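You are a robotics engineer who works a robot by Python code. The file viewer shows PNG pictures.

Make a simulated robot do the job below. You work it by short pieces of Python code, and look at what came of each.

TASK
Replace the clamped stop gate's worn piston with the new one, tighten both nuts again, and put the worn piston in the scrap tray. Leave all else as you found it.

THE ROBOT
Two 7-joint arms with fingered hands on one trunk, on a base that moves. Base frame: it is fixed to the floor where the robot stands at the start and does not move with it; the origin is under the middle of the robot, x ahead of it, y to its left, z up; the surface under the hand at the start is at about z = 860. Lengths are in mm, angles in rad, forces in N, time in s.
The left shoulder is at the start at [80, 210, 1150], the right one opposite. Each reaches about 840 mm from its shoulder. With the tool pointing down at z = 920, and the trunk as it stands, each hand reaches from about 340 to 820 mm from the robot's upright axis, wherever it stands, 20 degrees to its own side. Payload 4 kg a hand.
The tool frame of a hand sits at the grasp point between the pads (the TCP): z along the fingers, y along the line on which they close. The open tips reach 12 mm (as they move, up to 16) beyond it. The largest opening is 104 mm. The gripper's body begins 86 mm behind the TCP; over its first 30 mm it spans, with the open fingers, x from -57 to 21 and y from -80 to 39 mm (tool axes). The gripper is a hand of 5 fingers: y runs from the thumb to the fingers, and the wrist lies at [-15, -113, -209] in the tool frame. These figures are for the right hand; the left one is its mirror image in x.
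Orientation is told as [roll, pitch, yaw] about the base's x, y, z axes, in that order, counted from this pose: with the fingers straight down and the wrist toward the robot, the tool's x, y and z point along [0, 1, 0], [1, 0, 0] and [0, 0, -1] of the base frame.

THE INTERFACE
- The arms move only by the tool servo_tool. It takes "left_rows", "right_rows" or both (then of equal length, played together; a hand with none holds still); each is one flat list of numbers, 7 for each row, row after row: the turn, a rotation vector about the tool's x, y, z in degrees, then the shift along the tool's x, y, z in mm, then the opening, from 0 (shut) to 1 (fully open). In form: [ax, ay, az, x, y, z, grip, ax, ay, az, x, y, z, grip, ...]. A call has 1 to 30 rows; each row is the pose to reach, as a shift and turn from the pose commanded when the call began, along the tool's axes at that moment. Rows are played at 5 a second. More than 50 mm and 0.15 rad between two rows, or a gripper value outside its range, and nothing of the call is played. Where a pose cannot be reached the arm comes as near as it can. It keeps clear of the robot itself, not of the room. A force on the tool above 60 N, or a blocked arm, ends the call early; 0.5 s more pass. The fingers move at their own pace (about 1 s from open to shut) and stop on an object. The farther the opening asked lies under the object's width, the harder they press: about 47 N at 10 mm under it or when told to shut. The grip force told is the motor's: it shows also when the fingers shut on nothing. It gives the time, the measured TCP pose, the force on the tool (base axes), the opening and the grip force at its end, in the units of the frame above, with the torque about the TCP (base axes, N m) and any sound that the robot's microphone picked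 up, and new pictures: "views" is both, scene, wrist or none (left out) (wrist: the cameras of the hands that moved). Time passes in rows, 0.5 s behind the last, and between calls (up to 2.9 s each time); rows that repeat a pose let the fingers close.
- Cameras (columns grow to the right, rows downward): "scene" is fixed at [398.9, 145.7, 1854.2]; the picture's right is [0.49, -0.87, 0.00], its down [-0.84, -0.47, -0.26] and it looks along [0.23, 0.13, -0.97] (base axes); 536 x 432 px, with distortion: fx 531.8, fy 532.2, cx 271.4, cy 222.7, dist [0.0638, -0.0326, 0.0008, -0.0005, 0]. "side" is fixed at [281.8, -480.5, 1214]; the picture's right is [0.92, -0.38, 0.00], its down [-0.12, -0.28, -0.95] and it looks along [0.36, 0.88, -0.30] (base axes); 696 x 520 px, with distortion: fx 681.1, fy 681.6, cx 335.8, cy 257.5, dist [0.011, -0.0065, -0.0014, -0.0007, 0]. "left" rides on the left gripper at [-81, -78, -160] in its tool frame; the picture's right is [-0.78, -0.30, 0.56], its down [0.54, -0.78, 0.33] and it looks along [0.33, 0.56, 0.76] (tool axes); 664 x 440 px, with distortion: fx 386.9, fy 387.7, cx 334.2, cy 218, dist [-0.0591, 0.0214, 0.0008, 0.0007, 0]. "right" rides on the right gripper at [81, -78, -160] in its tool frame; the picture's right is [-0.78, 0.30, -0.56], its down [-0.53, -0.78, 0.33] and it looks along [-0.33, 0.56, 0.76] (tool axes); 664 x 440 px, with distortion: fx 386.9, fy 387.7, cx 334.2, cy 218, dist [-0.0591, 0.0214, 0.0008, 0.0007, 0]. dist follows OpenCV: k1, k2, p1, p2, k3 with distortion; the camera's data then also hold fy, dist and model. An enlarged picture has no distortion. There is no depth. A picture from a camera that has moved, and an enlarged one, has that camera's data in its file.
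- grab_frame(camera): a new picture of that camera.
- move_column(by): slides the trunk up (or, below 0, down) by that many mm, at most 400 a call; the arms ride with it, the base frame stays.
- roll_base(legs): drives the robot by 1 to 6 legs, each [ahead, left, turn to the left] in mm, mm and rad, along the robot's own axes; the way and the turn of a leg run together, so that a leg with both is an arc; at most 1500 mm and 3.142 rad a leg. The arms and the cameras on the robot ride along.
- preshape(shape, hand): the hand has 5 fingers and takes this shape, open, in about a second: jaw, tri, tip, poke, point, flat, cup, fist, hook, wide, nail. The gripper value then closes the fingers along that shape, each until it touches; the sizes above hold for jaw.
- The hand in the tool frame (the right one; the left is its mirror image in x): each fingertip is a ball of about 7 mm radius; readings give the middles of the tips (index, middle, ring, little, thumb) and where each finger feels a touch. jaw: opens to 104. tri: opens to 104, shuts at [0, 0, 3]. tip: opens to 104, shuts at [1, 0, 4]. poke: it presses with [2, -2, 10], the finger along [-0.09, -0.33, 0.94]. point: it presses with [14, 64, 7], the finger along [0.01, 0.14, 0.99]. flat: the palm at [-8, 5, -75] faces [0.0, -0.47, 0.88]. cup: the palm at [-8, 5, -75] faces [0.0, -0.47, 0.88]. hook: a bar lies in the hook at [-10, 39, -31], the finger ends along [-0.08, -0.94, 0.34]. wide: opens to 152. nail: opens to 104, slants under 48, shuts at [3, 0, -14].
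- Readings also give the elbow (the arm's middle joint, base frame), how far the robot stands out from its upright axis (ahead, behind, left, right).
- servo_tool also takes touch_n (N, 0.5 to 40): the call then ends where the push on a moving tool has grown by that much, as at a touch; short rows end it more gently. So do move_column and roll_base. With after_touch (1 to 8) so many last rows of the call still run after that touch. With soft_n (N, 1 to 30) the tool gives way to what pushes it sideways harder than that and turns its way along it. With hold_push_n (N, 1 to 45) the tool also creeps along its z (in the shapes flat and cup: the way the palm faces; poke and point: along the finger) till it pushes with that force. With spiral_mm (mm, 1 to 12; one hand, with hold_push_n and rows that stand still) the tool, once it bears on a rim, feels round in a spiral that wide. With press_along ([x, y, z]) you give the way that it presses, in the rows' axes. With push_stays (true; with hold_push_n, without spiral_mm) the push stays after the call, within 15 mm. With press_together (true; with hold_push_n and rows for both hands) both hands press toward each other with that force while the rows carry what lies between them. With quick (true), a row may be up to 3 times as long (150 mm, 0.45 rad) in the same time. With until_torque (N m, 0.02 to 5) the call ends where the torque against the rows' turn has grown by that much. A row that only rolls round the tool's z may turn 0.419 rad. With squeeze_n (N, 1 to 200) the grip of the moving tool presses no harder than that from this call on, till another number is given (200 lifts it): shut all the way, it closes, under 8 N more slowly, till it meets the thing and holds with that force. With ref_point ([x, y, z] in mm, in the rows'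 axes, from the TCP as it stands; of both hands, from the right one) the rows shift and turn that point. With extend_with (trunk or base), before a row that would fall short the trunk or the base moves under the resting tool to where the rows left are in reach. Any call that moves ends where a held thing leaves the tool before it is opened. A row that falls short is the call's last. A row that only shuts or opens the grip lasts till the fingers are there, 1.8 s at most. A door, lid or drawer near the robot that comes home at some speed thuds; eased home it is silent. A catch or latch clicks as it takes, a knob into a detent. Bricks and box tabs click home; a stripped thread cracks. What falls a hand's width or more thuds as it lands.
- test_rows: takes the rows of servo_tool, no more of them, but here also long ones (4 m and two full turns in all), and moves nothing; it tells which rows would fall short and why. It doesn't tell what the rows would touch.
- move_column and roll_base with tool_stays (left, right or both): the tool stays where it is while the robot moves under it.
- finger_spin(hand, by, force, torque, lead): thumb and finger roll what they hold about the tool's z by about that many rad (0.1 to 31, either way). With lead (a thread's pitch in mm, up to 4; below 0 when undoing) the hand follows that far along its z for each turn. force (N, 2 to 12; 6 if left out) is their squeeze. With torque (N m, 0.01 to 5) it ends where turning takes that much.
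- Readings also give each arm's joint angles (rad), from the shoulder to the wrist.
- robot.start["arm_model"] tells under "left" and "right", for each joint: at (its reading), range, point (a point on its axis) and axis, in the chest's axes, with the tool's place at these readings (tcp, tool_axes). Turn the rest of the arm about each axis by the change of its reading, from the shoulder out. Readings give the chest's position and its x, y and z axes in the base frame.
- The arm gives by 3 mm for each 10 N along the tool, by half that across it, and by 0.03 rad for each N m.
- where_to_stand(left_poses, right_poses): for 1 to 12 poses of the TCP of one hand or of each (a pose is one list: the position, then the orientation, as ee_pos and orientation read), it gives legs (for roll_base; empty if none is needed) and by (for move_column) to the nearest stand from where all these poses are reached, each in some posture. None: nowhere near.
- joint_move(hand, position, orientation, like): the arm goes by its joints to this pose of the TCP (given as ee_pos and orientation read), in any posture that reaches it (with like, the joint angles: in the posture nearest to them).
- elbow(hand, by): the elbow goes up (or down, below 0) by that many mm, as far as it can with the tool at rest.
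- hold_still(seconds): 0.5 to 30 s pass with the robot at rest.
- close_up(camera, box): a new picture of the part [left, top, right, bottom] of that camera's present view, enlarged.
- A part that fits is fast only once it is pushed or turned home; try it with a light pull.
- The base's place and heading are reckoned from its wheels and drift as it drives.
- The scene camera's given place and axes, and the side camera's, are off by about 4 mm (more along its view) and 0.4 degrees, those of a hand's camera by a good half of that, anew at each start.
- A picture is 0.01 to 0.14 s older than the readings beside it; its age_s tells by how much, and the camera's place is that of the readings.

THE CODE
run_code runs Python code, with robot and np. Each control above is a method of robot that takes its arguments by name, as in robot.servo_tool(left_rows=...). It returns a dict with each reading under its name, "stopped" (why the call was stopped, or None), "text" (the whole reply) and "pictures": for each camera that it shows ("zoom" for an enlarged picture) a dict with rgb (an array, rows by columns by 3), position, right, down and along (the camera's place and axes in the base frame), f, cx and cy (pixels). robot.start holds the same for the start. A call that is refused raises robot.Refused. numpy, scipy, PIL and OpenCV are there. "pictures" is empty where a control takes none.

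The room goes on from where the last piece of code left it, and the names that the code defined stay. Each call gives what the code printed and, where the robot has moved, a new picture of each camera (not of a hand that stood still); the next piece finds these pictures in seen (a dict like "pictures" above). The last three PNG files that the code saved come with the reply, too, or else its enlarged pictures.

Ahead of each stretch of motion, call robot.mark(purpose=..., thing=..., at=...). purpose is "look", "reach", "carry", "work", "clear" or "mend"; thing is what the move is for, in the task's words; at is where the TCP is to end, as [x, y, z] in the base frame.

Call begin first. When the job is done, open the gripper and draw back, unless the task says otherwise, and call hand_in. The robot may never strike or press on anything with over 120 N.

Request:
begin()

```text
The code runs in /workdir/runs/start0.
clock: 0.0
left_ee_pos: [356.2, 496.1, 1019.9]
left_orientation: [-0.001, 0.0, 0.0]
left_wrist_force: [0.9, 0.1, 1.4]
left_torque: [0.04, -0.02, 0.03]
left_finger_gap: 103.7
left_grip_force: 0.0
left_shape: jaw
left_fingertips: [[-5.8, 58.5, 3.6], [11.0, 58.6, 3.2], [28.6, 60.4, -0.4], [42.8, 56.9, -18.7], [0.3, -58.6, 1.9]]
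left_joint angles: [1.382, 0.965, -0.386, 1.773, 1.023, -2.014, -0.311]
left_elbow: [116.2, 442.3, 965.6]
right_ee_pos: [552.1, 21.8, 1077.5]
right_orientation: [-0.001, 0.002, -0.001]
right_wrist_force: [-0.5, 0.0, 0.8]
right_torque: [-0.01, 0.01, -0.01]
right_finger_gap: 103.5
right_grip_force: 0.0
right_shape: jaw
right_fingertips: [[6.2, 58.8, 2.9], [-10.9, 58.7, 4.3], [-28.5, 58.9, -0.9], [-42.9, 56.7, -19.1], [-0.9, -59.5, 1.7]]
right_joint angles: [-0.579, 1.204, 0.052, 1.379, -0.401, -1.972, 0.271]
right_elbow: [309.0, -59.7, 1023.1]
trunk travel left (down, up): [-525.0, 315.0]
robot x, y, heading: [2.7, 2.4, -0.0]
stands out: [627.0, 270.0, 558.0, 297.0]
chest position: [3.0, 2.1, 1150.2]
chest axes: [[1.0, 0.0, -0.0023], [0.0, 1.0, -0.0018], [0.0023, 0.0018, 1.0]]
at 0 s; pictures: scene, right, left, side
```

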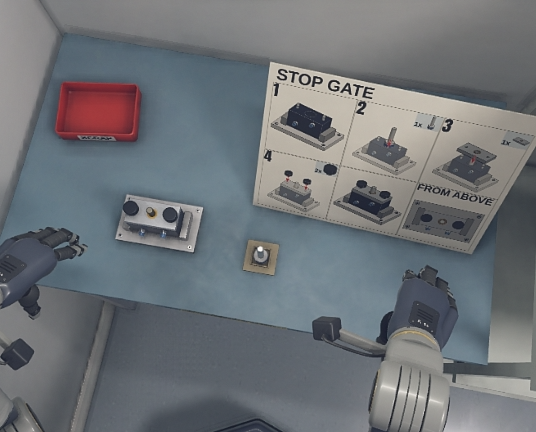

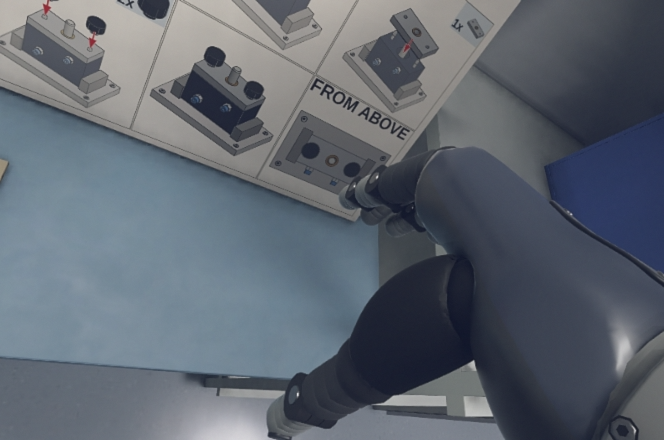

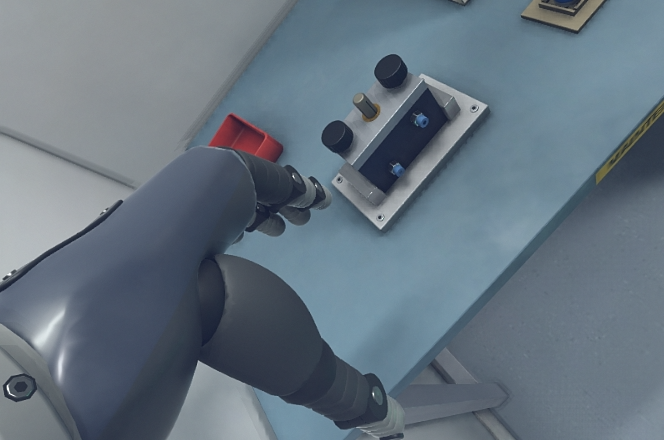

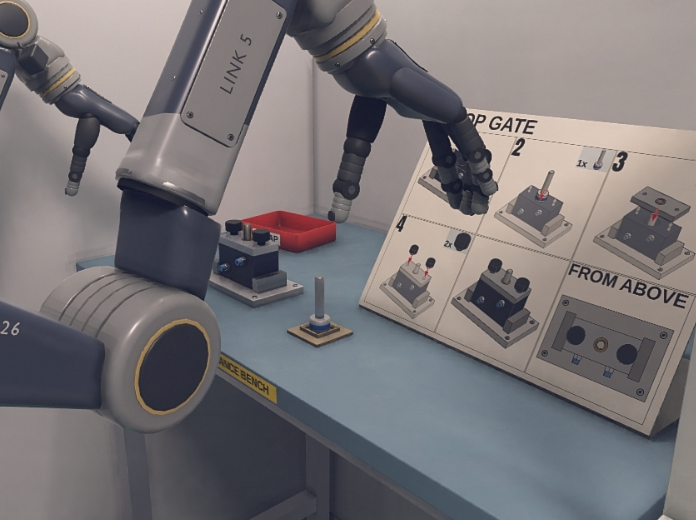

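```python
from PIL import Image
import cv2
def save(p,name):
    Image.fromarray(np.asarray(p['rgb']).astype(np.uint8)).save(name)
print(robot.start.keys())
for k,v in robot.start['pictures'].items():
    print(k,{a:b for a,b in v.items() if a!='rgb'})
r=robot.close_up(camera='scene',box=[245,55,536,260]); save(r['pictures']['zoom'],'a.png')
print({a:b for a,b in r['pictures']['zoom'].items() if a!='rgb'}, r['pictures']['zoom']['rgb'].shape)
r=robot.close_up(camera='scene',box=[105,180,215,265]); save(r['pictures']['zoom'],'b.png')
r=robot.close_up(camera='left',box=[300,40,510,240]); save(r['pictures']['zoom'],'c.png')
print(r['text'])
```

```text
dict_keys(['stopped', 'text', 'clock', 'left_ee_pos', 'left_orientation', 'left_wrist_force', 'left_torque', 'left_finger_gap', 'left_grip_force', 'left_shape', 'left_fingertips', 'left_joint angles', 'left_elbow', 'right_ee_pos', 'right_orientation', 'right_wrist_force', 'right_torque', 'right_finger_gap', 'right_grip_force', 'right_shape', 'right_fingertips', 'right_joint angles', 'right_elbow', 'trunk travel left (down, up)', 'robot x, y, heading', 'stands out', 'chest position', 'chest axes', 'pictures', 'arm_model'])
scene {'position': array([ 398.9,  145.7, 1854.2]), 'right': array([ 0.4877, -0.873 ,  0.    ]), 'down': array([-0.8435, -0.4711, -0.258 ]), 'along': array([ 0.2253,  0.1258, -0.9661]), 'f': 531.8, 'cx': 271.4, 'cy': 222.7, 'fy': 532.2, 'dist': array([ 0.0638, -0.0326,  0.0008, -0.0005,  0.    ]), 'model': 'radial', 'age_s': 0.12}
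right {'position': array([ 472.8,  102.7, 1235.5]), 'right': array([ 0.2966, -0.7755,  0.5574]), 'down': array([-0.7778, -0.5348, -0.3302]), 'along': array([ 0.5541, -0.3356, -0.7618]), 'f': 386.9, 'cx': 334.2, 'cy': 218.0, 'fy': 387.7, 'dist': array([-0.0591,  0.0214,  0.0008,  0.0007,  0.    ]), 'model': 'radial', 'age_s': 0.119}
left {'position': array([ 279.6,  415.9, 1179.7]), 'right': array([-0.2954, -0.7765, -0.5566]), 'down': array([-0.777 ,  0.5342, -0.3329]), 'along': array([ 0.5558,  0.3341, -0.7612]), 'f': 386.9, 'cx': 334.2, 'cy': 218.0, 'fy': 387.7, 'dist': array([-0.0591,  0.0214,  0.0008,  0.0007,  0.    ]), 'model': 'radial', 'age_s': 0.129}
side {'position': array([ 281.8, -480.5, 1214. ]), 'right': array([ 0.924 , -0.3823,  0.    ]), 'down': array([-0.1164, -0.2813, -0.9525]), 'along': array([ 0.3642,  0.8802, -0.3044]), 'f': 681.1, 'cx': 335.8, 'cy': 257.5, 'fy': 681.6, 'dist': array([ 0.011 , -0.0065, -0.0014, -0.0007,  0.    ]), 'model': 'radial', 'age_s': 0.137}
{'position': array([ 398.9,  145.7, 1854.2]), 'right': array([ 0.4877, -0.873 ,  0.    ]), 'down': array([-0.8435, -0.4711, -0.258 ]), 'along': array([ 0.2253,  0.1258, -0.9661]), 'f': 991.2, 'cx': 49.1, 'cy': 337.5, 'age_s': 0.12} (434, 536, 3)
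2.16 times; it has an f, cx and cy of its own
at 0 s; pictures: a.png, b.png, c.png
```

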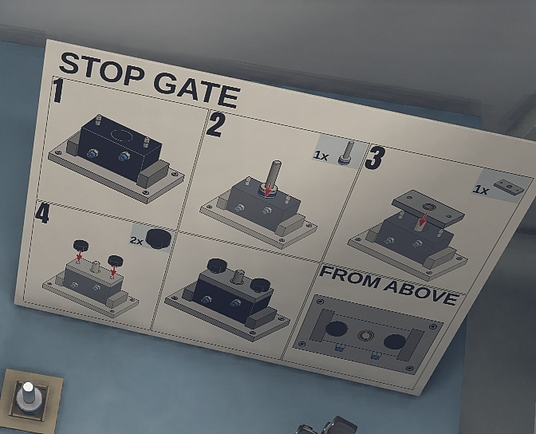

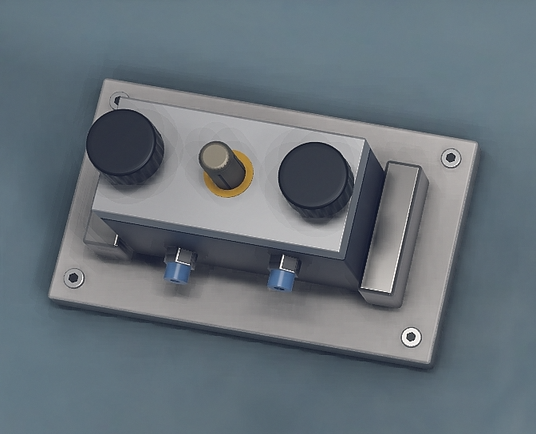

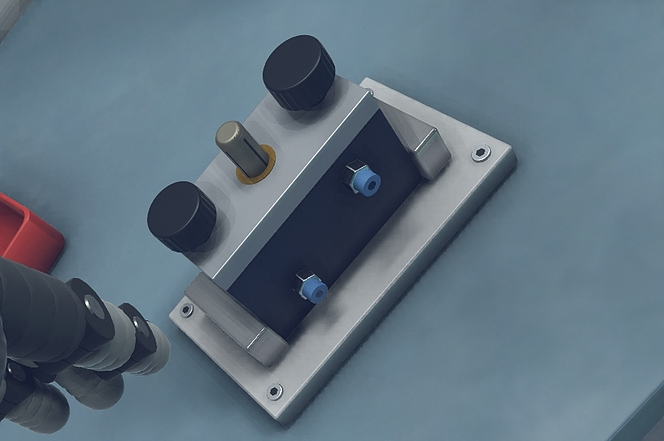

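```python
Z={}
def zoom(cam,box,name):
    r=robot.close_up(camera=cam,box=box); p=r['pictures']['zoom']; save(p,name+'.png'); Z[name]=p; return p
zoom('side',[200,200,320,315],'s1')
zoom('side',[270,260,370,355],'s2')
zoom('side',[365,130,696,420],'s3')
```

```text
at 0 s; pictures: s1.png, s2.png, s3.png
```

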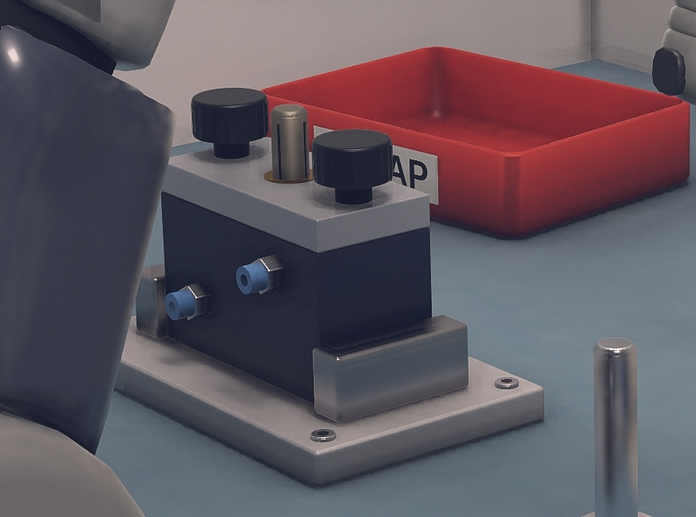

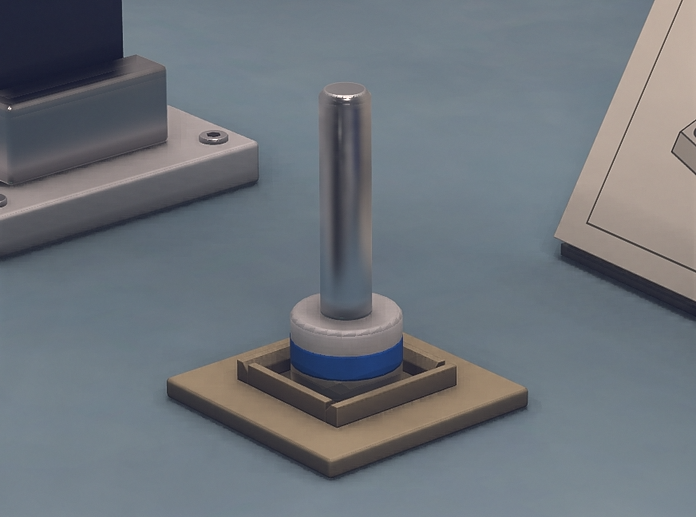

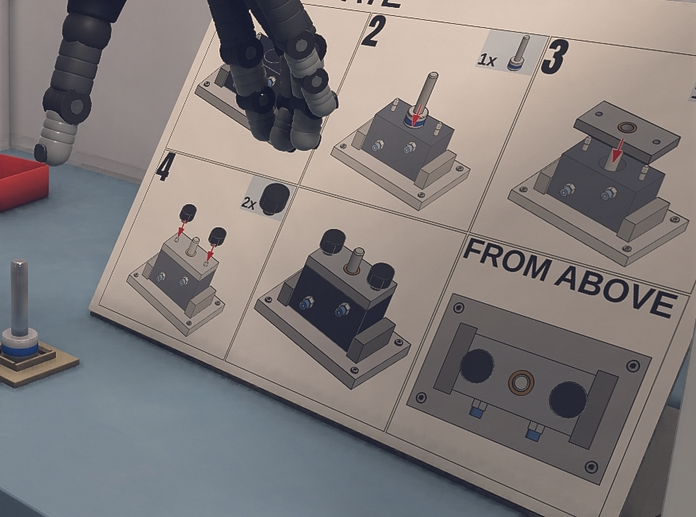

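```python
zoom('scene',[225,225,300,290],'t1')
zoom('scene',[45,70,155,155],'t2')
zoom('right',[0,0,280,170],'t3')
```

```text
at 0 s; pictures: t1.png, t2.png, t3.png
```

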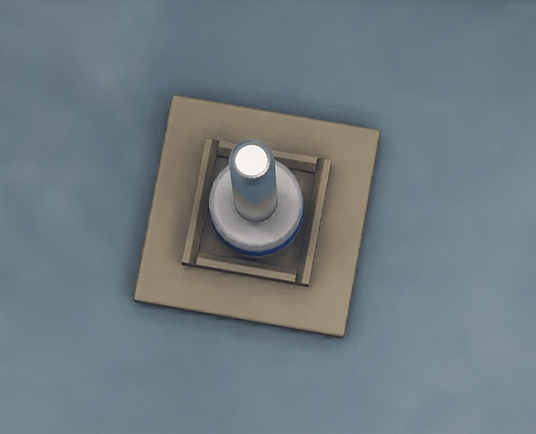

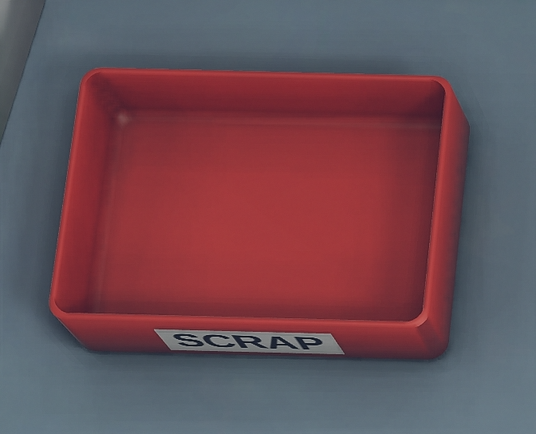

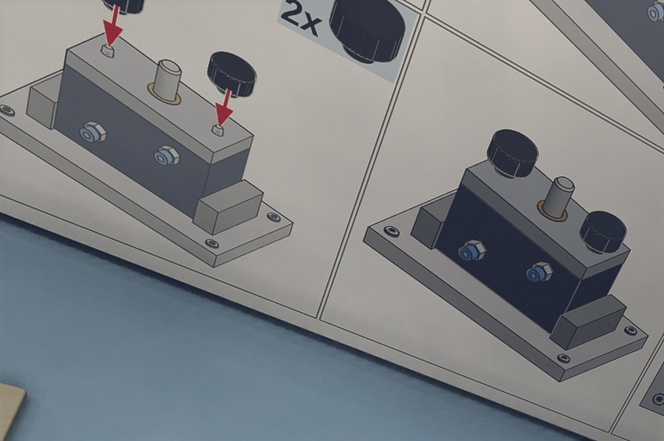

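```python
zoom('scene',[105,180,215,265],'g1'); zoom('left',[300,40,510,240],'g2')
def ray(p,u,v):
    f=p['f']; fy=p.get('fy',f)
    x=(u-p['cx'])/f; y=(v-p['cy'])/fy
    if 'dist' in p:
        K=np.array([[f,0,p['cx']],[0,fy,p['cy']],[0,0,1]])
        x,y=cv2.undistortPoints(np.array([[[u,v]]],float),K,np.array(p['dist'],float))[0,0]
    d=np.array(p['along'])+x*np.array(p['right'])+y*np.array(p['down'])
    return np.array(p['position'],float),d/np.linalg.norm(d)
def proj(p,P):
    d=np.array(P,float)-p['position']
    x=d@p['right']/(d@p['along']); y=d@p['down']/(d@p['along'])
    f=p['f']; fy=p.get('fy',f)
    if 'dist' in p:
        k1,k2,p1,p2,k3=p['dist']; r2=x*x+y*y; s=1+k1*r2+k2*r2*r2+k3*r2**3
        x,y=x*s+2*p1*x*y+p2*(r2+2*x*x), y*s+p1*(r2+2*y*y)+2*p2*x*y
    return np.array([f*x+p['cx'],fy*y+p['cy']])
def onz(p,u,v,z):
    o,d=ray(p,u,v); return o+d*(z-o[2])/d[2]
def tri(obs):
    A=np.zeros((3,3));b=np.zeros(3);R=[]
    for p,u,v in obs:
        o,d=ray(p,u,v);M=np.eye(3)-np.outer(d,d);A+=M;b+=M@o;R.append((o,M))
    X=np.linalg.solve(A,b)
    return X.round(1),[round(float(np.linalg.norm(M@(X-o))),1) for o,M in R]
g1,g2,s1,s2,t1,t2=[Z[k] for k in ['g1','g2','s1','s2','t1','t2']]
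pts={'nutL':[(g1,121,142),(g2,174,210),(s1,229,97)],
'nutR':[(g1,312,176),(g2,293,62),(s1,352,139)],
'rod':[(g1,215,155),(g2,229,132),(s1,288,108)],
'screwFR':[(g1,411,337),(g2,481,153),(s1,322,434)],
'screwBR':[(g1,451,158),(s1,506,382)],
'screwFL':[(g1,74,278),(g2,275,391)],
'screwBL':[(g1,119,100),(g2,186,310)],
'covFR':[(g1,342,252),(g2,369,92),(s1,317,222)],
'covBR':[(g1,365,138),(s1,428,195)],
'covFL':[(g1,92,211),(g2,212,279)],
'newtop':[(t1,252,160),(s2,345,89)],
'padFR':[(t1,345,335),(s2,331,461)],
'padFL':[(t1,134,299),(s2,167,380)],
'padBR':[(t1,380,130),(s2,528,391)],
'trayFR':[(t2,421,322),(s1,512,155)],
'trayBR':[(t2,443,79),(s1,686,100)],
'trayBL':[(t2,88,72),(s1,433,47)],
}
for k,o in pts.items(): print(k,*tri(o))
print(robot.start['arm_model'])
```

```text
nutL [515.1 489.3 956. ] [4.5, 2.4, 2.7]
nutR [537.5 422.5 956.6] [4.6, 2.4, 3.0]
rod [526.5 455.9 959.5] [4.4, 2.6, 2.5]
screwFR [513.5 381.7 875.2] [3.7, 1.9, 2.5]
screwBR [582.5 408.2 872.3] [2.5, 2.5]
screwFL [466.4 503.9 885.1] [2.2, 2.2]
screwBL [535.1 528.6 882. ] [2.7, 2.7]
covFR [521.2 405.5 935.9] [3.4, 1.7, 2.3]
covBR [562.4 423.3 933.8] [2.6, 2.6]
covFL [486.4 490.1 944.5] [1.9, 1.9]
newtop [563.5 258.5 936.7] [2.2, 2.2]
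padFR [545.1 220.1 864.7] [1.9, 1.9]
padFL [525.6 276.9 864.2] [2.3, 2.3]
padBR [601.5 240.1 863.6] [1.8, 1.8]
trayFR [649.4 594.  893. ] [3.2, 3.2]
trayBR [743.1 644.7 893. ] [2.7, 2.7]
trayBL [675.7 772.6 892.7] [3.0, 3.0]
{'left': {'at': [1.3816, 0.96464, -0.38589, 1.77413, 1.02241, -2.01359, -0.31032], 'range': [[-1.8675, 1.8675], [-1.15192, 2.16421], [-2.56563, 2.56563], [0.03491, 2.56563], [-2.86234, 2.86234], [-2.00713, 2.00713], [-3.00197, 3.00197]], 'point': [[77.2, 207.8, 70.7], [77.4, 207.9, 0.7], [91.4, 280.7, -50.5], [114.8, 441.5, -185.0], [150.7, 450.1, -94.2], [237.7, 506.0, 81.7], [280.0, 506.1, 26.0]], 'axis': [[-0.0023, -0.0018, 1.0], [0.9822, -0.188, 0.0019], [-0.1558, -0.8082, 0.5679], [0.8703, -0.3842, -0.308], [-0.4261, -0.2738, -0.8623], [0.243, -0.9527, 0.1825], [-0.6048, -0.0018, 0.7964]], 'slides': [False, False, False, False, False, False, False], 'tcp': [351.9, 491.5, -127.1], 'tool_axes': [[0.0002, 1.0, 0.0024], [1.0, -0.0002, 0.0038], [0.0038, 0.0024, -1.0]]}, 'right': {'at': [-0.57997, 1.2034, 0.05306, 1.37951, -0.40177, -1.97292, 0.2714], 'range': [[-1.8675, 1.8675], [-1.15192, 2.16421], [-2.56563, 2.56563], [0.03491, 2.56563], [-2.86234, 2.86234], [-2.00713, 2.00713], [-3.00197, 3.00197]], 'point': [[77.2, -212.2, 69.9], [77.4, -212.1, -0.1], [147.7, -166.0, -32.2], [305.3, -61.5, -125.7], [336.3, -47.4, -33.7], [432.0, 2.6, 139.3], [474.4, 2.7, 83.5]], 'axis': [[0.0023, 0.0018, -1.0], [0.548, -0.8365, -0.0003], [0.7815, 0.5121, -0.3564], [0.5314, -0.8456, -0.0498], [0.4695, 0.2452, 0.8482], [0.2134, -0.9637, 0.1604], [0.6047, 0.0014, -0.7965]], 'slides': [False, False, False, False, False, False, False], 'tcp': [546.3, 18.0, -69.5], 'tool_axes': [[0.0, 1.0, 0.0017], [1.0, 0.0, 0.0036], [0.0036, 0.0017, -1.0]]}}
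at 0 s; pictures: g1.png, g2.png
```

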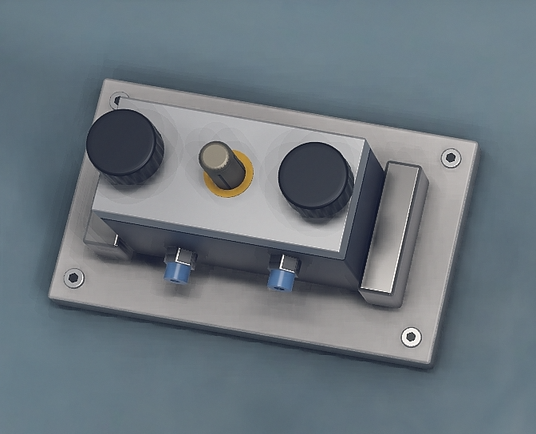

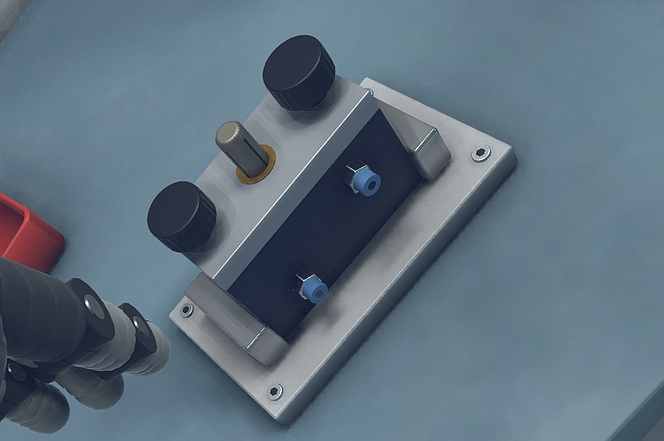

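```python
from scipy.spatial.transform import Rotation as Rot
S=robot.start['pictures']
for n,(u,v) in dict(edge1=(60,291),edge2=(300,333),edge3=(488,364),backL=(65,33),boardL=(253,206),boardR=(471,253),leftedge=(3,232)).items():
    print(n,onz(S['scene'],u,v,860).round())
R0=np.array([[0,1,0],[1,0,0],[0,0,-1.]]).T
def Rof(o): return Rot.from_euler('xyz',o).as_matrix()@R0
yaw=np.radians(19.5)
for nm,P in dict(nutL=[515,489,950,0,0,yaw],nutR=[537,422,950,0,0,yaw],new=[563,258,925,0,0,yaw],tray=[665,675,930,0,0,0.7],trayl=[660,670,920,0,-0.5,0.7],trayl2=[660,670,900,0,-0.8,0.7],bench=[480,580,875,0,0,yaw],bench2=[450,420,875,0,0,yaw],bench3=[620,480,870,0,0,yaw]).items():
    try:
        r=robot.where_to_stand(left_poses=[P]); print(nm,r['text'])
    except Exception as e: print(nm,e)
```

```text
edge1 [326. 553. 860.]
edge2 [474. 128. 860.]
edge3 [ 592. -190.  860.]
backL [780. 856. 860.]
boardL [643. 323. 860.]
boardR [763. -83. 860.]
leftedge [366. 711. 860.]
nutL legs: []
by: 0.0
nutR legs: []
by: 0.0
new legs: []
by: 0.0
tray legs: [[150.0, 75.0, 0.0]]
by: 0.0
trayl legs: [[75.0, 75.0, 0.0]]
by: 0.0
trayl2 legs: [[75.0, 75.0, 0.0]]
by: 0.0
bench legs: []
by: 0.0
bench2 legs: []
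by: 0.0
bench3 legs: [[0.0, 75.0, 0.0]]
by: 0.0
at 0 s; pictures: scene, side
```

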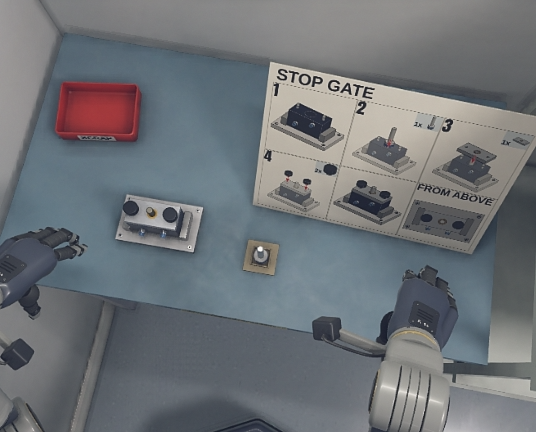

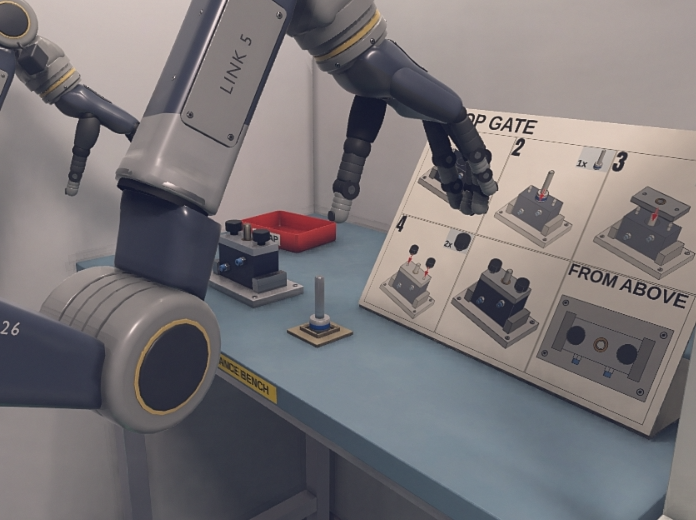

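```python
from scipy.optimize import least_squares
last=robot.start
def pose(r,h='left'): return np.array(r[h+'_ee_pos'],float),Rof(r[h+'_orientation'])
def rel(p0,Ra,p,Rb,g):
    return list(np.degrees(Rot.from_matrix(Ra.T@Rb).as_rotvec()))+list(Ra.T@(np.array(p,float)-p0))+[g]
p0,Ra=pose(last)
for P,o in [([652,652,925],[0,0,.65]),([652,652,925],[0,-.15,.65]),([652,652,925],[0,-.3,.65]),([652,652,915],[0,-.5,.65]),([660,665,900],[0,-.8,.65]),([563,258,925],[0,0,.34]),([563,258,1010],[0,0,.34]),([526,456,1030],[0,0,.34]),([526,456,950],[0,0,.34]),([620,480,870],[0,0,.34]),([580,590,870],[0,0,.34])]:
    r=robot.test_rows(left_rows=rel(p0,Ra,P,Rof(o),1)); print(P,o,r['text'])
AM=robot.start['arm_model']
def fk(h,q):
    m=AM[h]; T=np.eye(4)
    for i in range(7):
        Ri=Rot.from_rotvec(np.array(m['axis'][i])*(q[i]-m['at'][i])).as_matrix(); pt=np.array(m['point'][i])
        Ti=np.eye(4);Ti[:3,:3]=Ri;Ti[:3,3]=pt-Ri@pt;T=T@Ti
    return T[:3,:3]@np.array(m['tcp'])+T[:3,3], T[:3,:3]@np.array(m['tool_axes']).T
def ik(h,P,Rb,base=(0,0,0),dz=0,q0=None):
    Rz=Rot.from_euler('z',base[2]).as_matrix()
    Pc=Rz.T@(np.array(P,float)-np.array([base[0]+3,base[1]+2,1150+dz])); Rc=Rz.T@Rb
    rg=np.array(AM[h]['range']); q0=np.clip(np.array(AM[h]['at']) if q0 is None else q0,rg[:,0]+.01,rg[:,1]-.01)
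    def f(q):
        p,R=fk(h,q); return np.r_[p-Pc,200*Rot.from_matrix(R@Rc.T).as_rotvec(),0.3*(q-q0)]
    s=least_squares(f,q0,bounds=(rg[:,0],rg[:,1])); return s.x.round(2),round(float(np.linalg.norm(s.fun[:6])),1)
for P,o in [([652,652,925],[0,0,.65]),([652,652,925],[0,-.3,.65]),([563,258,925],[0,0,.34]),([526,456,1030],[0,0,.34]),([526,456,950],[0,0,.34])]:
    print(P,o,ik('left',P,Rof(o)))
```

```text
[652, 652, 925] [0, 0, 0.65] left hand would fall short: row 1 (row 1: joint 4 at its end (1 is at the shoulder); short by 10.0 mm and 0.017 rad; no clear posture reaches the last pose from here; it does with the base 100.0 mm ahead and 0.0 to the left; it does with the tool turned by [0.524, -0.07, 0.0] rad about the base axes; with extend_with the robot looks for a place from which the rows are in reach)
left fingertips at the last pose, as now bent (base frame): [[701.0, 680.0, 923.0], [692.0, 694.0, 922.0], [682.0, 709.0, 926.0], [671.0, 719.0, 945.0], [604.0, 614.0, 924.0]]
[652, 652, 925] [0, -0.15, 0.65] every row is in reach
left fingertips at the last pose, as now bent (base frame): [[701.0, 680.0, 931.0], [692.0, 694.0, 931.0], [682.0, 708.0, 935.0], [668.0, 717.0, 953.0], [605.0, 615.0, 915.0]]
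[652, 652, 925] [0, -0.3, 0.65] every row is in reach
left fingertips at the last pose, as now bent (base frame): [[700.0, 679.0, 940.0], [691.0, 694.0, 939.0], [680.0, 707.0, 943.0], [664.0, 714.0, 961.0], [607.0, 616.0, 906.0]]
[652, 652, 915] [0, -0.5, 0.65] every row is in reach
left fingertips at the last pose, as now bent (base frame): [[697.0, 677.0, 941.0], [687.0, 691.0, 940.0], [676.0, 704.0, 944.0], [658.0, 709.0, 960.0], [611.0, 619.0, 886.0]]
[660, 665, 900] [0, -0.8, 0.65] every row is in reach
left fingertips at the last pose, as now bent (base frame): [[697.0, 684.0, 940.0], [688.0, 698.0, 940.0], [676.0, 711.0, 944.0], [654.0, 713.0, 955.0], [628.0, 639.0, 857.0]]
[563, 258, 925] [0, 0, 0.34] every row is in reach
left fingertips at the last pose, as now bent (base frame): [[619.0, 270.0, 922.0], [614.0, 286.0, 921.0], [610.0, 302.0, 925.0], [602.0, 316.0, 944.0], [507.0, 236.0, 923.0]]
[563, 258, 1010] [0, 0, 0.34] every row is in reach
left fingertips at the last pose, as now bent (base frame): [[619.0, 270.0, 1007.0], [614.0, 286.0, 1006.0], [609.0, 302.0, 1010.0], [602.0, 315.0, 1029.0], [507.0, 236.0, 1008.0]]
[526, 456, 1030] [0, 0, 0.34] every row is in reach
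left fingertips at the last pose, as now bent (base frame): [[582.0, 468.0, 1027.0], [577.0, 484.0, 1026.0], [573.0, 500.0, 1030.0], [565.0, 513.0, 1049.0], [470.0, 434.0, 1028.0]]
[526, 456, 950] [0, 0, 0.34] every row is in reach
left fingertips at the last pose, as now bent (base frame): [[582.0, 468.0, 947.0], [577.0, 484.0, 946.0], [573.0, 500.0, 950.0], [565.0, 514.0, 969.0], [470.0, 434.0, 948.0]]
[620, 480, 870] [0, 0, 0.34] every row is in reach
left fingertips at the last pose, as now bent (base frame): [[676.0, 492.0, 867.0], [671.0, 508.0, 866.0], [667.0, 524.0, 870.0], [659.0, 538.0, 890.0], [564.0, 458.0, 868.0]]
[580, 590, 870] [0, 0, 0.34] every row is in reach
left fingertips at the last pose, as now bent (base frame): [[636.0, 602.0, 868.0], [631.0, 618.0, 867.0], [627.0, 634.0, 871.0], [619.0, 648.0, 890.0], [524.0, 568.0, 868.0]]
[652, 652, 925] [0, 0, 0.65] (array([ 0.69,  1.52, -0.68,  0.03,  0.7 , -0.88, -0.03]), 7.4)
[652, 652, 925] [0, -0.3, 0.65] (array([ 0.86,  1.18, -0.57,  0.65,  0.39, -0.81,  0.17]), 0.0)
[563, 258, 925] [0, 0, 0.34] (array([ 0.62,  0.85, -0.78,  1.68,  0.28, -1.71,  0.61]), 0.0)
[526, 456, 1030] [0, 0, 0.34] (array([ 0.97,  1.13, -0.56,  1.5 ,  0.62, -1.77,  0.19]), 0.0)
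[526, 456, 950] [0, 0, 0.34] (array([ 1.  ,  0.92, -0.61,  1.55,  0.53, -1.62,  0.14]), 0.0)
at 0 s; pictures: scene, side
```

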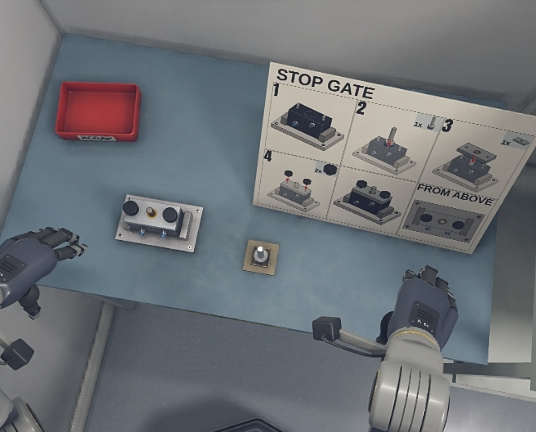

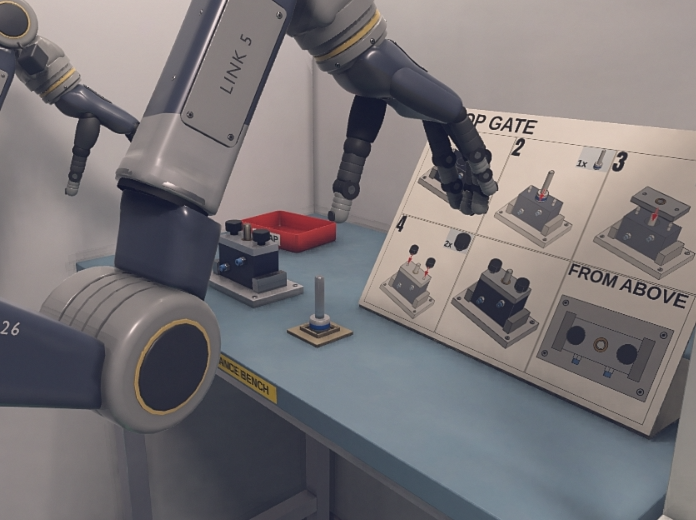

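```python
zoom('left',[310,45,430,165],'l0a')
zoom('left',[310,130,500,240],'l0b')
zoom('left',[480,0,640,60],'l0c')
```

```text
at 0 s; pictures: l0a.png, l0b.png, l0c.png
```

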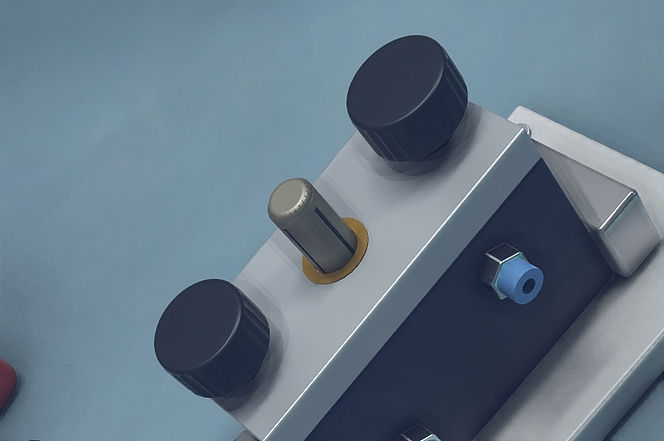

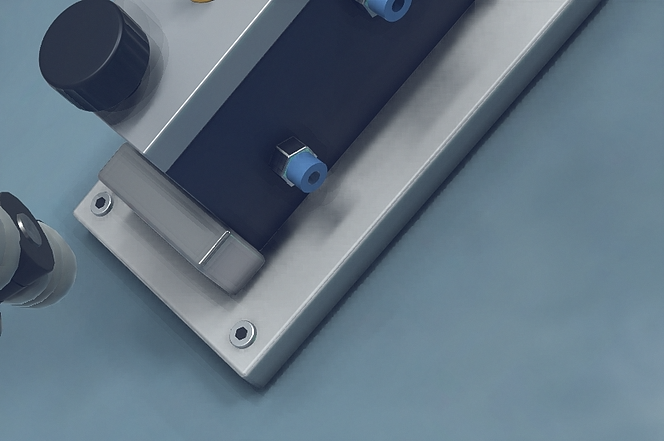

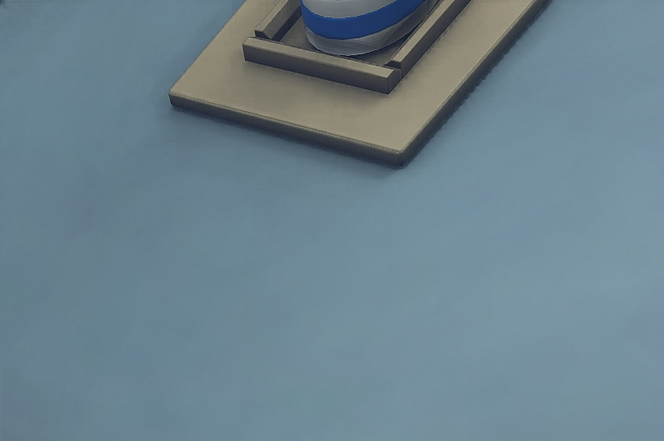

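```python
from scipy.spatial.transform import Slerp
from scipy.interpolate import PchipInterpolator
YAW=np.radians(19.5)
A=np.array([np.cos(YAW),np.sin(YAW),0]);B=np.array([-np.sin(YAW),np.cos(YAW),0]);UP=np.array([0,0,1.])
RW=Rof([0,0,YAW])
cmd={'p':pose(last)[0],'R':Rof([0,0,0]),'g':1.0}
def brief(r):
    global last
    last=r
    print('t',r['clock'],'stop',r['stopped'],'| pos',r['left_ee_pos'],r['left_orientation'],'F',r['left_wrist_force'],'T',r['left_torque'],'gap',r['left_finger_gap'],'gf',r['left_grip_force'])
    std=('clock','left_','right_','trunk','robot x','stands','chest')
    for l in r['text'].split('\n'):
        if not l.startswith(std) or 'touch' in l or 'mean' in l: print('   ',l)
def plan(wps,step=30,ease=True,minrows=2):
    # wps: list of (p,R,g); smooth path from the commanded pose
    P=[cmd['p']]+[np.array(w[0],float) for w in wps]; Rs=[cmd['R']]+[w[1] for w in wps]; G=[cmd['g']]+[w[2] for w in wps]
    d=[max(np.linalg.norm(P[i+1]-P[i]),np.linalg.norm(Rot.from_matrix(Rs[i].T@Rs[i+1]).as_rotvec())*step/0.09,1e-3) for i in range(len(wps))]
    s=np.r_[0,np.cumsum(d)]
    n=int(min(30,max(minrows,np.ceil(s[-1]/step*(1.35 if ease else 1)))))
    t=np.arange(1,n+1)/n
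    if ease: t=0.7*(3*t*t-2*t**3)+0.3*t
    ss=np.clip(t*s[-1],0,s[-1])
    pp=PchipInterpolator(s,np.array(P))(ss); rr=Slerp(s,Rot.from_matrix(np.array(Rs)))(ss).as_matrix(); gg=np.interp(ss,s,G)
    return [(pp[i],rr[i],float(gg[i])) for i in range(n)]
def play(seq,**kw):
    rows=[]
    for p,R,g in seq: rows+=rel(cmd['p'],cmd['R'],p,R,g)
    r=robot.servo_tool(left_rows=[float(x) for x in rows],**kw); brief(r)
    cmd['g']=seq[-1][2]
    if r['stopped'] or any(k in kw for k in('hold_push_n','soft_n')): cmd['p']=pose(r)[0]; 
    else: cmd['p']=np.array(seq[-1][0],float); cmd['R']=seq[-1][1]
    return r
def go(wps,step=30,ease=True,hold=0,minrows=2,**kw):
    seq=plan(wps,step,ease,minrows); return play(seq+[seq[-1]]*hold,**kw)
nutL=np.array([514.,489.,956.])
robot.mark(purpose='reach',thing='left nut',at=[514,489,950])
r=robot.preshape(shape='tip',hand='left'); brief(r); print(r['left_fingertips'])
r=go([(nutL+UP*32,RW,0.5)],step=35); print(r['left_fingertips'])
```

```text
t 0.9 stop None | pos [356.2, 495.7, 1019.9] [-0.001, 0.002, 0.0] F [-0.1, -0.1, -0.2] T [0.03, 0.0, -0.02] gap 103.3 gf 0.1
[[-0.5, 58.3, 2.8], [9.4, -4.3, -41.3], [25.0, -6.6, -50.2], [36.8, -9.4, -55.0], [0.3, -58.6, 1.9]]
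t 3.4 stop None | pos [512.7, 487.4, 987.5] [-0.004, 0.004, 0.338] F [0.6, 0.4, -0.1] T [0.01, 0.01, 0.04] gap 52.5 gf 0.1
    left joints allow a turn about the tool's z of: [1.745, -1.047]
[[0.5, 32.8, 3.4], [9.0, -3.7, -46.4], [25.1, -6.7, -54.5], [36.0, -8.0, -60.5], [1.0, -33.8, 3.2]]
at 3 s; pictures: scene, left, side
```

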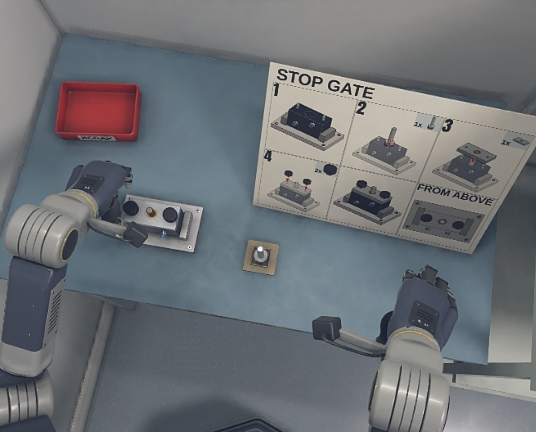

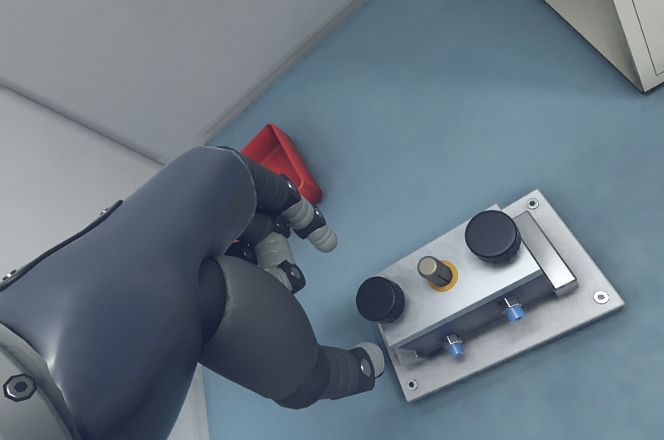

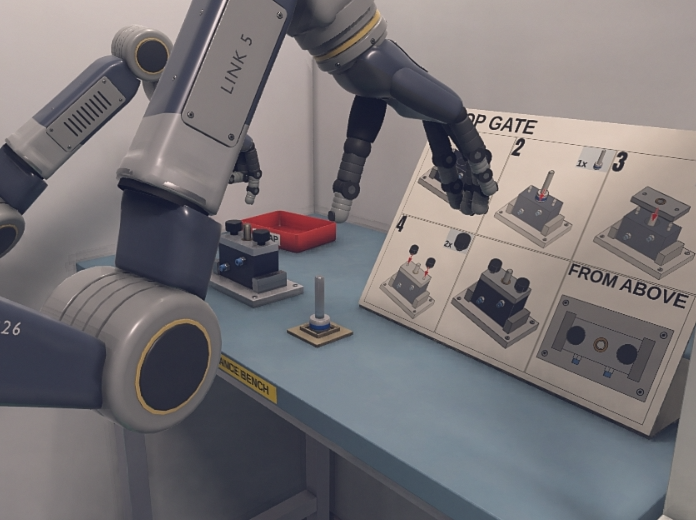

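```python
R1=last; V1=dict(seen)
zoom('left',[345,195,535,325],'l1a')
zoom('left',[370,175,640,410],'l1b')
zoom('left',[270,200,420,400],'l1c')
for k in ['l1a','l1b','l1c']: print({a:b for a,b in Z[k].items() if a!='rgb'})
print({a:b for a,b in seen['left'].items() if a!='rgb'})
print(last['text'])
```

```text
{'position': array([ 467.5,  385.5, 1147.5]), 'right': array([-0.0245, -0.8325, -0.5535]), 'down': array([-0.9108,  0.2468, -0.3309]), 'along': array([ 0.4122,  0.496 , -0.7643]), 'f': 1292.4, 'cx': -27.2, 'cy': 77.9, 'age_s': 0.135}
{'position': array([ 467.5,  385.5, 1147.5]), 'right': array([-0.0245, -0.8325, -0.5535]), 'down': array([-0.9108,  0.2468, -0.3309]), 'along': array([ 0.4122,  0.496 , -0.7643]), 'f': 702.6, 'cx': 29.3, 'cy': 80.6, 'age_s': 0.135}
{'position': array([ 467.5,  385.5, 1147.5]), 'right': array([-0.0245, -0.8325, -0.5535]), 'down': array([-0.9108,  0.2468, -0.3309]), 'along': array([ 0.4122,  0.496 , -0.7643]), 'f': 843.3, 'cx': 308.1, 'cy': 39.2, 'age_s': 0.135}
{'position': array([ 467.5,  385.5, 1147.5]), 'right': array([-0.0245, -0.8325, -0.5535]), 'down': array([-0.9108,  0.2468, -0.3309]), 'along': array([ 0.4122,  0.496 , -0.7643]), 'f': 386.9, 'cx': 334.2, 'cy': 218.0, 'fy': 387.7, 'dist': array([-0.0591,  0.0214,  0.0008,  0.0007,  0.    ]), 'model': 'radial', 'age_s': 0.135}
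clock: 3.4
left_ee_pos: [512.7, 487.4, 987.5]
left_orientation: [-0.004, 0.004, 0.338]
left_wrist_force: [0.6, 0.4, -0.1]
left_torque: [0.01, 0.01, 0.04]
left_finger_gap: 52.5
left_grip_force: 0.1
left_shape: tip
left_fingertips: [[0.5, 32.8, 3.4], [9.0, -3.7, -46.4], [25.1, -6.7, -54.5], [36.0, -8.0, -60.5], [1.0, -33.8, 3.2]]
left_joint angles: [1.145, 1.091, -0.726, 1.511, 0.735, -1.623, 0.173]
left_elbow: [173.6, 452.8, 997.3]
right_ee_pos: [552.2, 21.8, 1077.5]
right_orientation: [-0.002, 0.002, -0.001]
right_wrist_force: [-0.3, -0.4, 0.6]
right_torque: [-0.02, 0.02, 0.03]
right_finger_gap: 103.5
right_grip_force: 0.2
right_shape: jaw
right_fingertips: [[6.2, 58.8, 2.9], [-10.9, 58.7, 4.3], [-28.5, 58.9, -0.9], [-42.9, 56.7, -19.1], [-0.9, -59.5, 1.7]]
right_joint angles: [-0.581, 1.204, 0.052, 1.379, -0.403, -1.974, 0.271]
right_elbow: [306.9, -57.9, 1024.4]
left joints allow a turn about the tool's z of: [1.745, -1.047]
trunk travel left (down, up): [-525.0, 315.0]
robot x, y, heading: [2.7, 2.4, -0.0]
stands out: [627.0, 270.0, 554.0, 297.0]
chest position: [3.5, 2.0, 1150.2]
chest axes: [[1.0, 0.0, -0.0027], [0.0, 1.0, -0.0018], [0.0027, 0.0018, 1.0]]
at 3 s; pictures: l1a.png, l1b.png, l1c.png
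```

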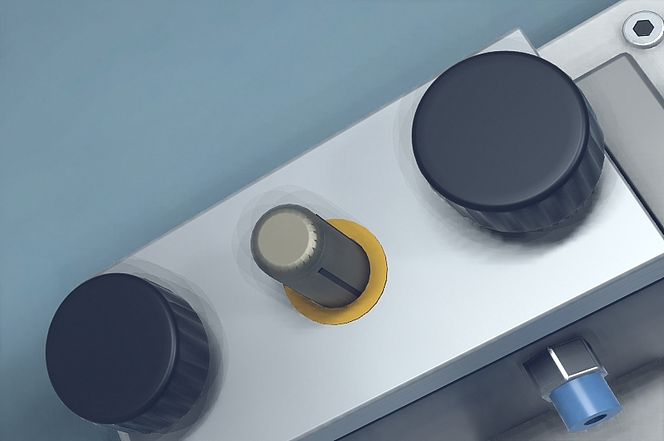

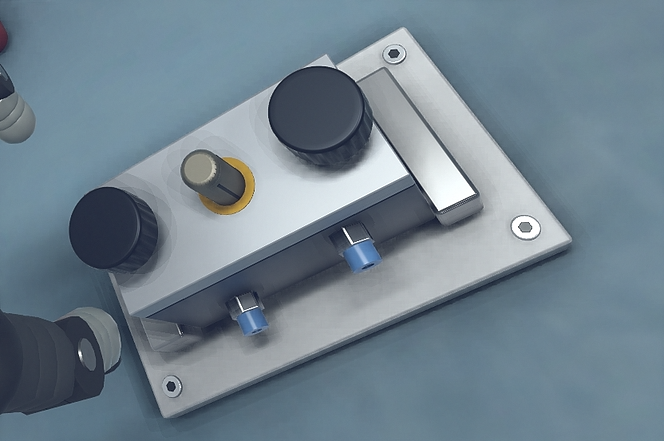

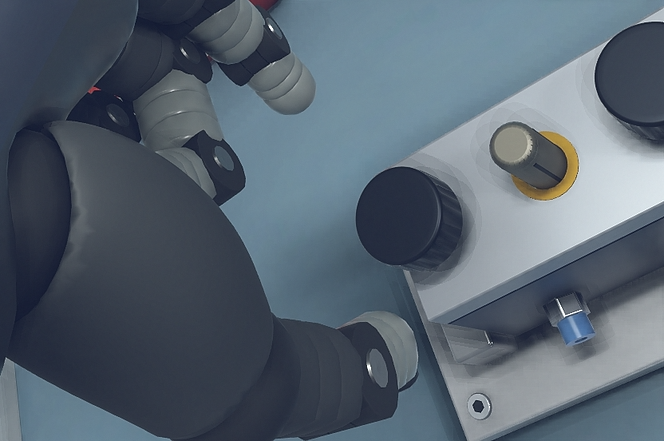

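```python
l0a,l0b,l0c,l1a,l1b,l1c=[Z[k] for k in ['l0a','l0b','l0c','l1a','l1b','l1c']]
def camR(p): return np.array([p['right'],p['down'],p['along']],float).T
def corr(p,d):
    q=dict(p); R=camR(p); q['position']=np.array(p['position'])+R@d[:3]; R2=R@Rot.from_rotvec(d[3:6]).as_matrix()
    q['right'],q['down'],q['along']=R2.T; return q
names=['x','y','yaw','sa','sb','zs','ca','cb','zc','nb','zn','zr']
x0=dict(x=526,y=456,yaw=YAW,sa=37,sb=65,zs=874,ca=22,cb=46,zc=935,nb=35,zn=956,zr=959)
def gpt(m,k):
    loc={'nutL':(0,m['nb'],m['zn']),'nutR':(0,-m['nb'],m['zn']),'rod':(0,0,m['zr']),'bush':(0,0,m['zc']),
     'screwFR':(-m['sa'],-m['sb'],m['zs']),'screwFL':(-m['sa'],m['sb'],m['zs']),'screwBR':(m['sa'],-m['sb'],m['zs']),'screwBL':(m['sa'],m['sb'],m['zs']),
     'covFR':(-m['ca'],-m['cb'],m['zc']),'covFL':(-m['ca'],m['cb'],m['zc']),'covBR':(m['ca'],-m['cb'],m['zc']),'covBL':(m['ca'],m['cb'],m['zc'])}[k]
    c,s=np.cos(m['yaw']),np.sin(m['yaw']); return np.array([m['x']+c*loc[0]-s*loc[1],m['y']+s*loc[0]+c*loc[1],loc[2]])
# (point, camera, view id, picture, u, v)
OBS=[]
def add(cam,view,p,**d):
    for k,(u,v) in d.items(): OBS.append((k,cam,view,p,u,v))
add('scene',None,g1,nutL=(121,142),nutR=(312,176),rod=(215,155),screwFR=(411,337),screwBR=(451,158),screwFL=(74,278),screwBL=(119,100),covFR=(342,252),covBR=(365,138),covFL=(92,211),bush=(229,173))
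add('side',None,s1,nutL=(229,97),nutR=(352,139),rod=(288,108),screwFR=(322,434),screwBR=(506,382),covFR=(317,222),covBR=(428,195))
add('left',0,g2,screwFR=(481,153),screwFL=(275,391),screwBL=(186,310),covFL=(212,279))
add('left',0,l0a,nutL=(197,324),nutR=(396,81),rod=(289,198),covFR=(524,128),bush=(335,251))
add('left',0,l0b,screwFL=(241,333),screwBL=(100,203),covFL=(143,152))
add('left',1,l1a,nutL=(110,347),nutR=(500,129),rod=(283,238),bush=(335,271),covBR=(520,29),screwBR=(643,28))
add('left',1,l1b,screwFR=(526,227),screwBR=(394,53),screwFL=(171,386),covFR=(412,175),covFL=(129,315),covBR=(326,54))
add('scene',None,t1,newtop=(252,160),padFR=(345,335),padFL=(134,299),padBR=(380,130),padBL=(174,96))
add('side',None,s2,newtop=(345,89),padFR=(331,461),padFL=(167,380),padBR=(528,391))
add('left',0,l0c,padFL=(402,154),padBL=(169,94))
add('scene',None,t2,trayFR=(421,322),trayBR=(443,79),trayBL=(88,72))
add('side',None,s1,trayFR=(512,155),trayBR=(686,100),trayBL=(433,47))
FREE={'newtop':[563,258,937],'padFR':[545,220,864],'padFL':[525,277,864],'padBR':[601,240,864],'padBL':[582,297,864],'trayFR':[649,594,893],'trayBR':[743,645,893],'trayBL':[676,773,893]}
FIX={}
pp,RR=pose(R1); FIX['idx1']=pp+RR@np.array([0.2,32.8,3.2]); add('left',1,l1c,idx1=(292,92))
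print('tips proj',proj(l1c,FIX['idx1']),proj(l1c,pp+RR@np.array([0.5,-33.8,3.0])))
def solve(verbose=True):
    views=sorted({o[2] for o in OBS if o[2] is not None}); fk_=list(FREE)
    def unpack(x):
        m=dict(zip(names,x[:12])); c={'scene':x[12:18],'side':x[18:24],'left':x[24:30]}
        v={k:x[30+6*i:36+6*i] for i,k in enumerate(views)}; n=30+6*len(views)
        fr={k:x[n+3*i:n+3*i+3] for i,k in enumerate(fk_)}; return m,c,v,fr
    def res(x,det=False):
        m,c,v,fr=unpack(x); out=[]
        for k,cam,view,p,u,vv in OBS:
            P=fr[k] if k in fr else FIX[k] if k in FIX else gpt(m,k)
            q=corr(p,c[cam]+(v[view] if view is not None else 0)); e=proj(q,P)-[u,vv]
            sig=1.3 if k not in FIX else 3.0
            if k.startswith('tray'): sig=4
            out+=list(e/sig)
            if det and np.linalg.norm(e)>2.5: print('  ',k,cam,view,e.round(1))
        for cam,sp,sr in [('scene',3,.005),('side',3,.005),('left',1.6,.003)]: out+=list(c[cam][:3]/sp)+list(c[cam][3:]/sr)
        for k in views: out+=list(v[k][:3]/.4)+list(v[k][3:]/.0015)
        pz=[fr[k][2] for k in fr if k.startswith('pad')]; out+=list((np.array(pz)-np.mean(pz))/.2)
        return np.array(out)
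    xi=np.r_[[x0[k] for k in names],np.zeros(18+6*len(views)),np.ravel([FREE[k] for k in fk_])]
    s=least_squares(res,xi,x_scale='jac'); m,c,v,fr=unpack(s.x)
    sd=np.sqrt(np.diag(np.linalg.pinv(s.jac.T@s.jac)))
    if verbose:
        res(s.x,True); print('cost',s.cost,len(s.fun))
        print({k:(round(m[k],3),round(sd[i],3)) for i,k in enumerate(names)}); print({k:a.round(4) for k,a in c.items()}); print({k:a.round(4) for k,a in v.items()}); print({k:a.round(1) for k,a in fr.items()})
        for k in ['nutL','nutR','rod']: print(k,gpt(m,k).round(1))
    return m,c,v,fr
M,C,VW,FR=solve()
```

```text
tips proj [286.28627613  89.42115554] [375.25298419 349.44771822]
cost 29.038042775685124 154
{'x': (np.float64(526.82), np.float64(0.83)), 'y': (np.float64(451.209), np.float64(0.92)), 'yaw': (np.float64(0.327), np.float64(0.002)), 'sa': (np.float64(35.947), np.float64(0.158)), 'sb': (np.float64(65.782), np.float64(0.218)), 'zs': (np.float64(877.589), np.float64(1.544)), 'ca': (np.float64(21.397), np.float64(0.136)), 'cb': (np.float64(45.633), np.float64(0.171)), 'zc': (np.float64(938.734), np.float64(1.426)), 'nb': (np.float64(34.988), np.float64(0.154)), 'zn': (np.float64(958.489), np.float64(1.406)), 'zr': (np.float64(961.797), np.float64(1.411))}
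{'scene': array([ 2.6336e+00, -1.5500e-02,  6.1587e+00, -1.6000e-03,  3.9000e-03,
        5.7000e-03]), 'side': array([-1.1549e+00,  1.9220e-01, -2.0583e+00,  2.5000e-03,  6.0000e-04,
       -1.9000e-03]), 'left': array([-1.0379, -0.8021, -0.3151,  0.0024,  0.0028, -0.    ])}
{0: array([ 4.896e-01, -7.160e-02, -3.790e-01,  1.000e-03,  2.500e-03,
        2.000e-04]), 1: array([-5.545e-01,  2.140e-02,  3.593e-01, -4.000e-04, -1.800e-03,
       -2.000e-04])}
{'newtop': array([562.8, 252.8, 940.8]), 'padFR': array([544.6, 214.8, 868.8]), 'padFL': array([525.2, 270.9, 868.7]), 'padBR': array([600.4, 234. , 868.7]), 'padBL': array([581.1, 290. , 868.7]), 'trayFR': array([648.2, 582.8, 899.2]), 'trayBR': array([740.5, 631.7, 900. ]), 'trayBL': array([674.3, 757.9, 899.7])}
nutL [515.6 484.3 958.5]
nutR [538.1 418.1 958.5]
rod [526.8 451.2 961.8]
at 3 s; pictures: none, as the robot has not moved
```

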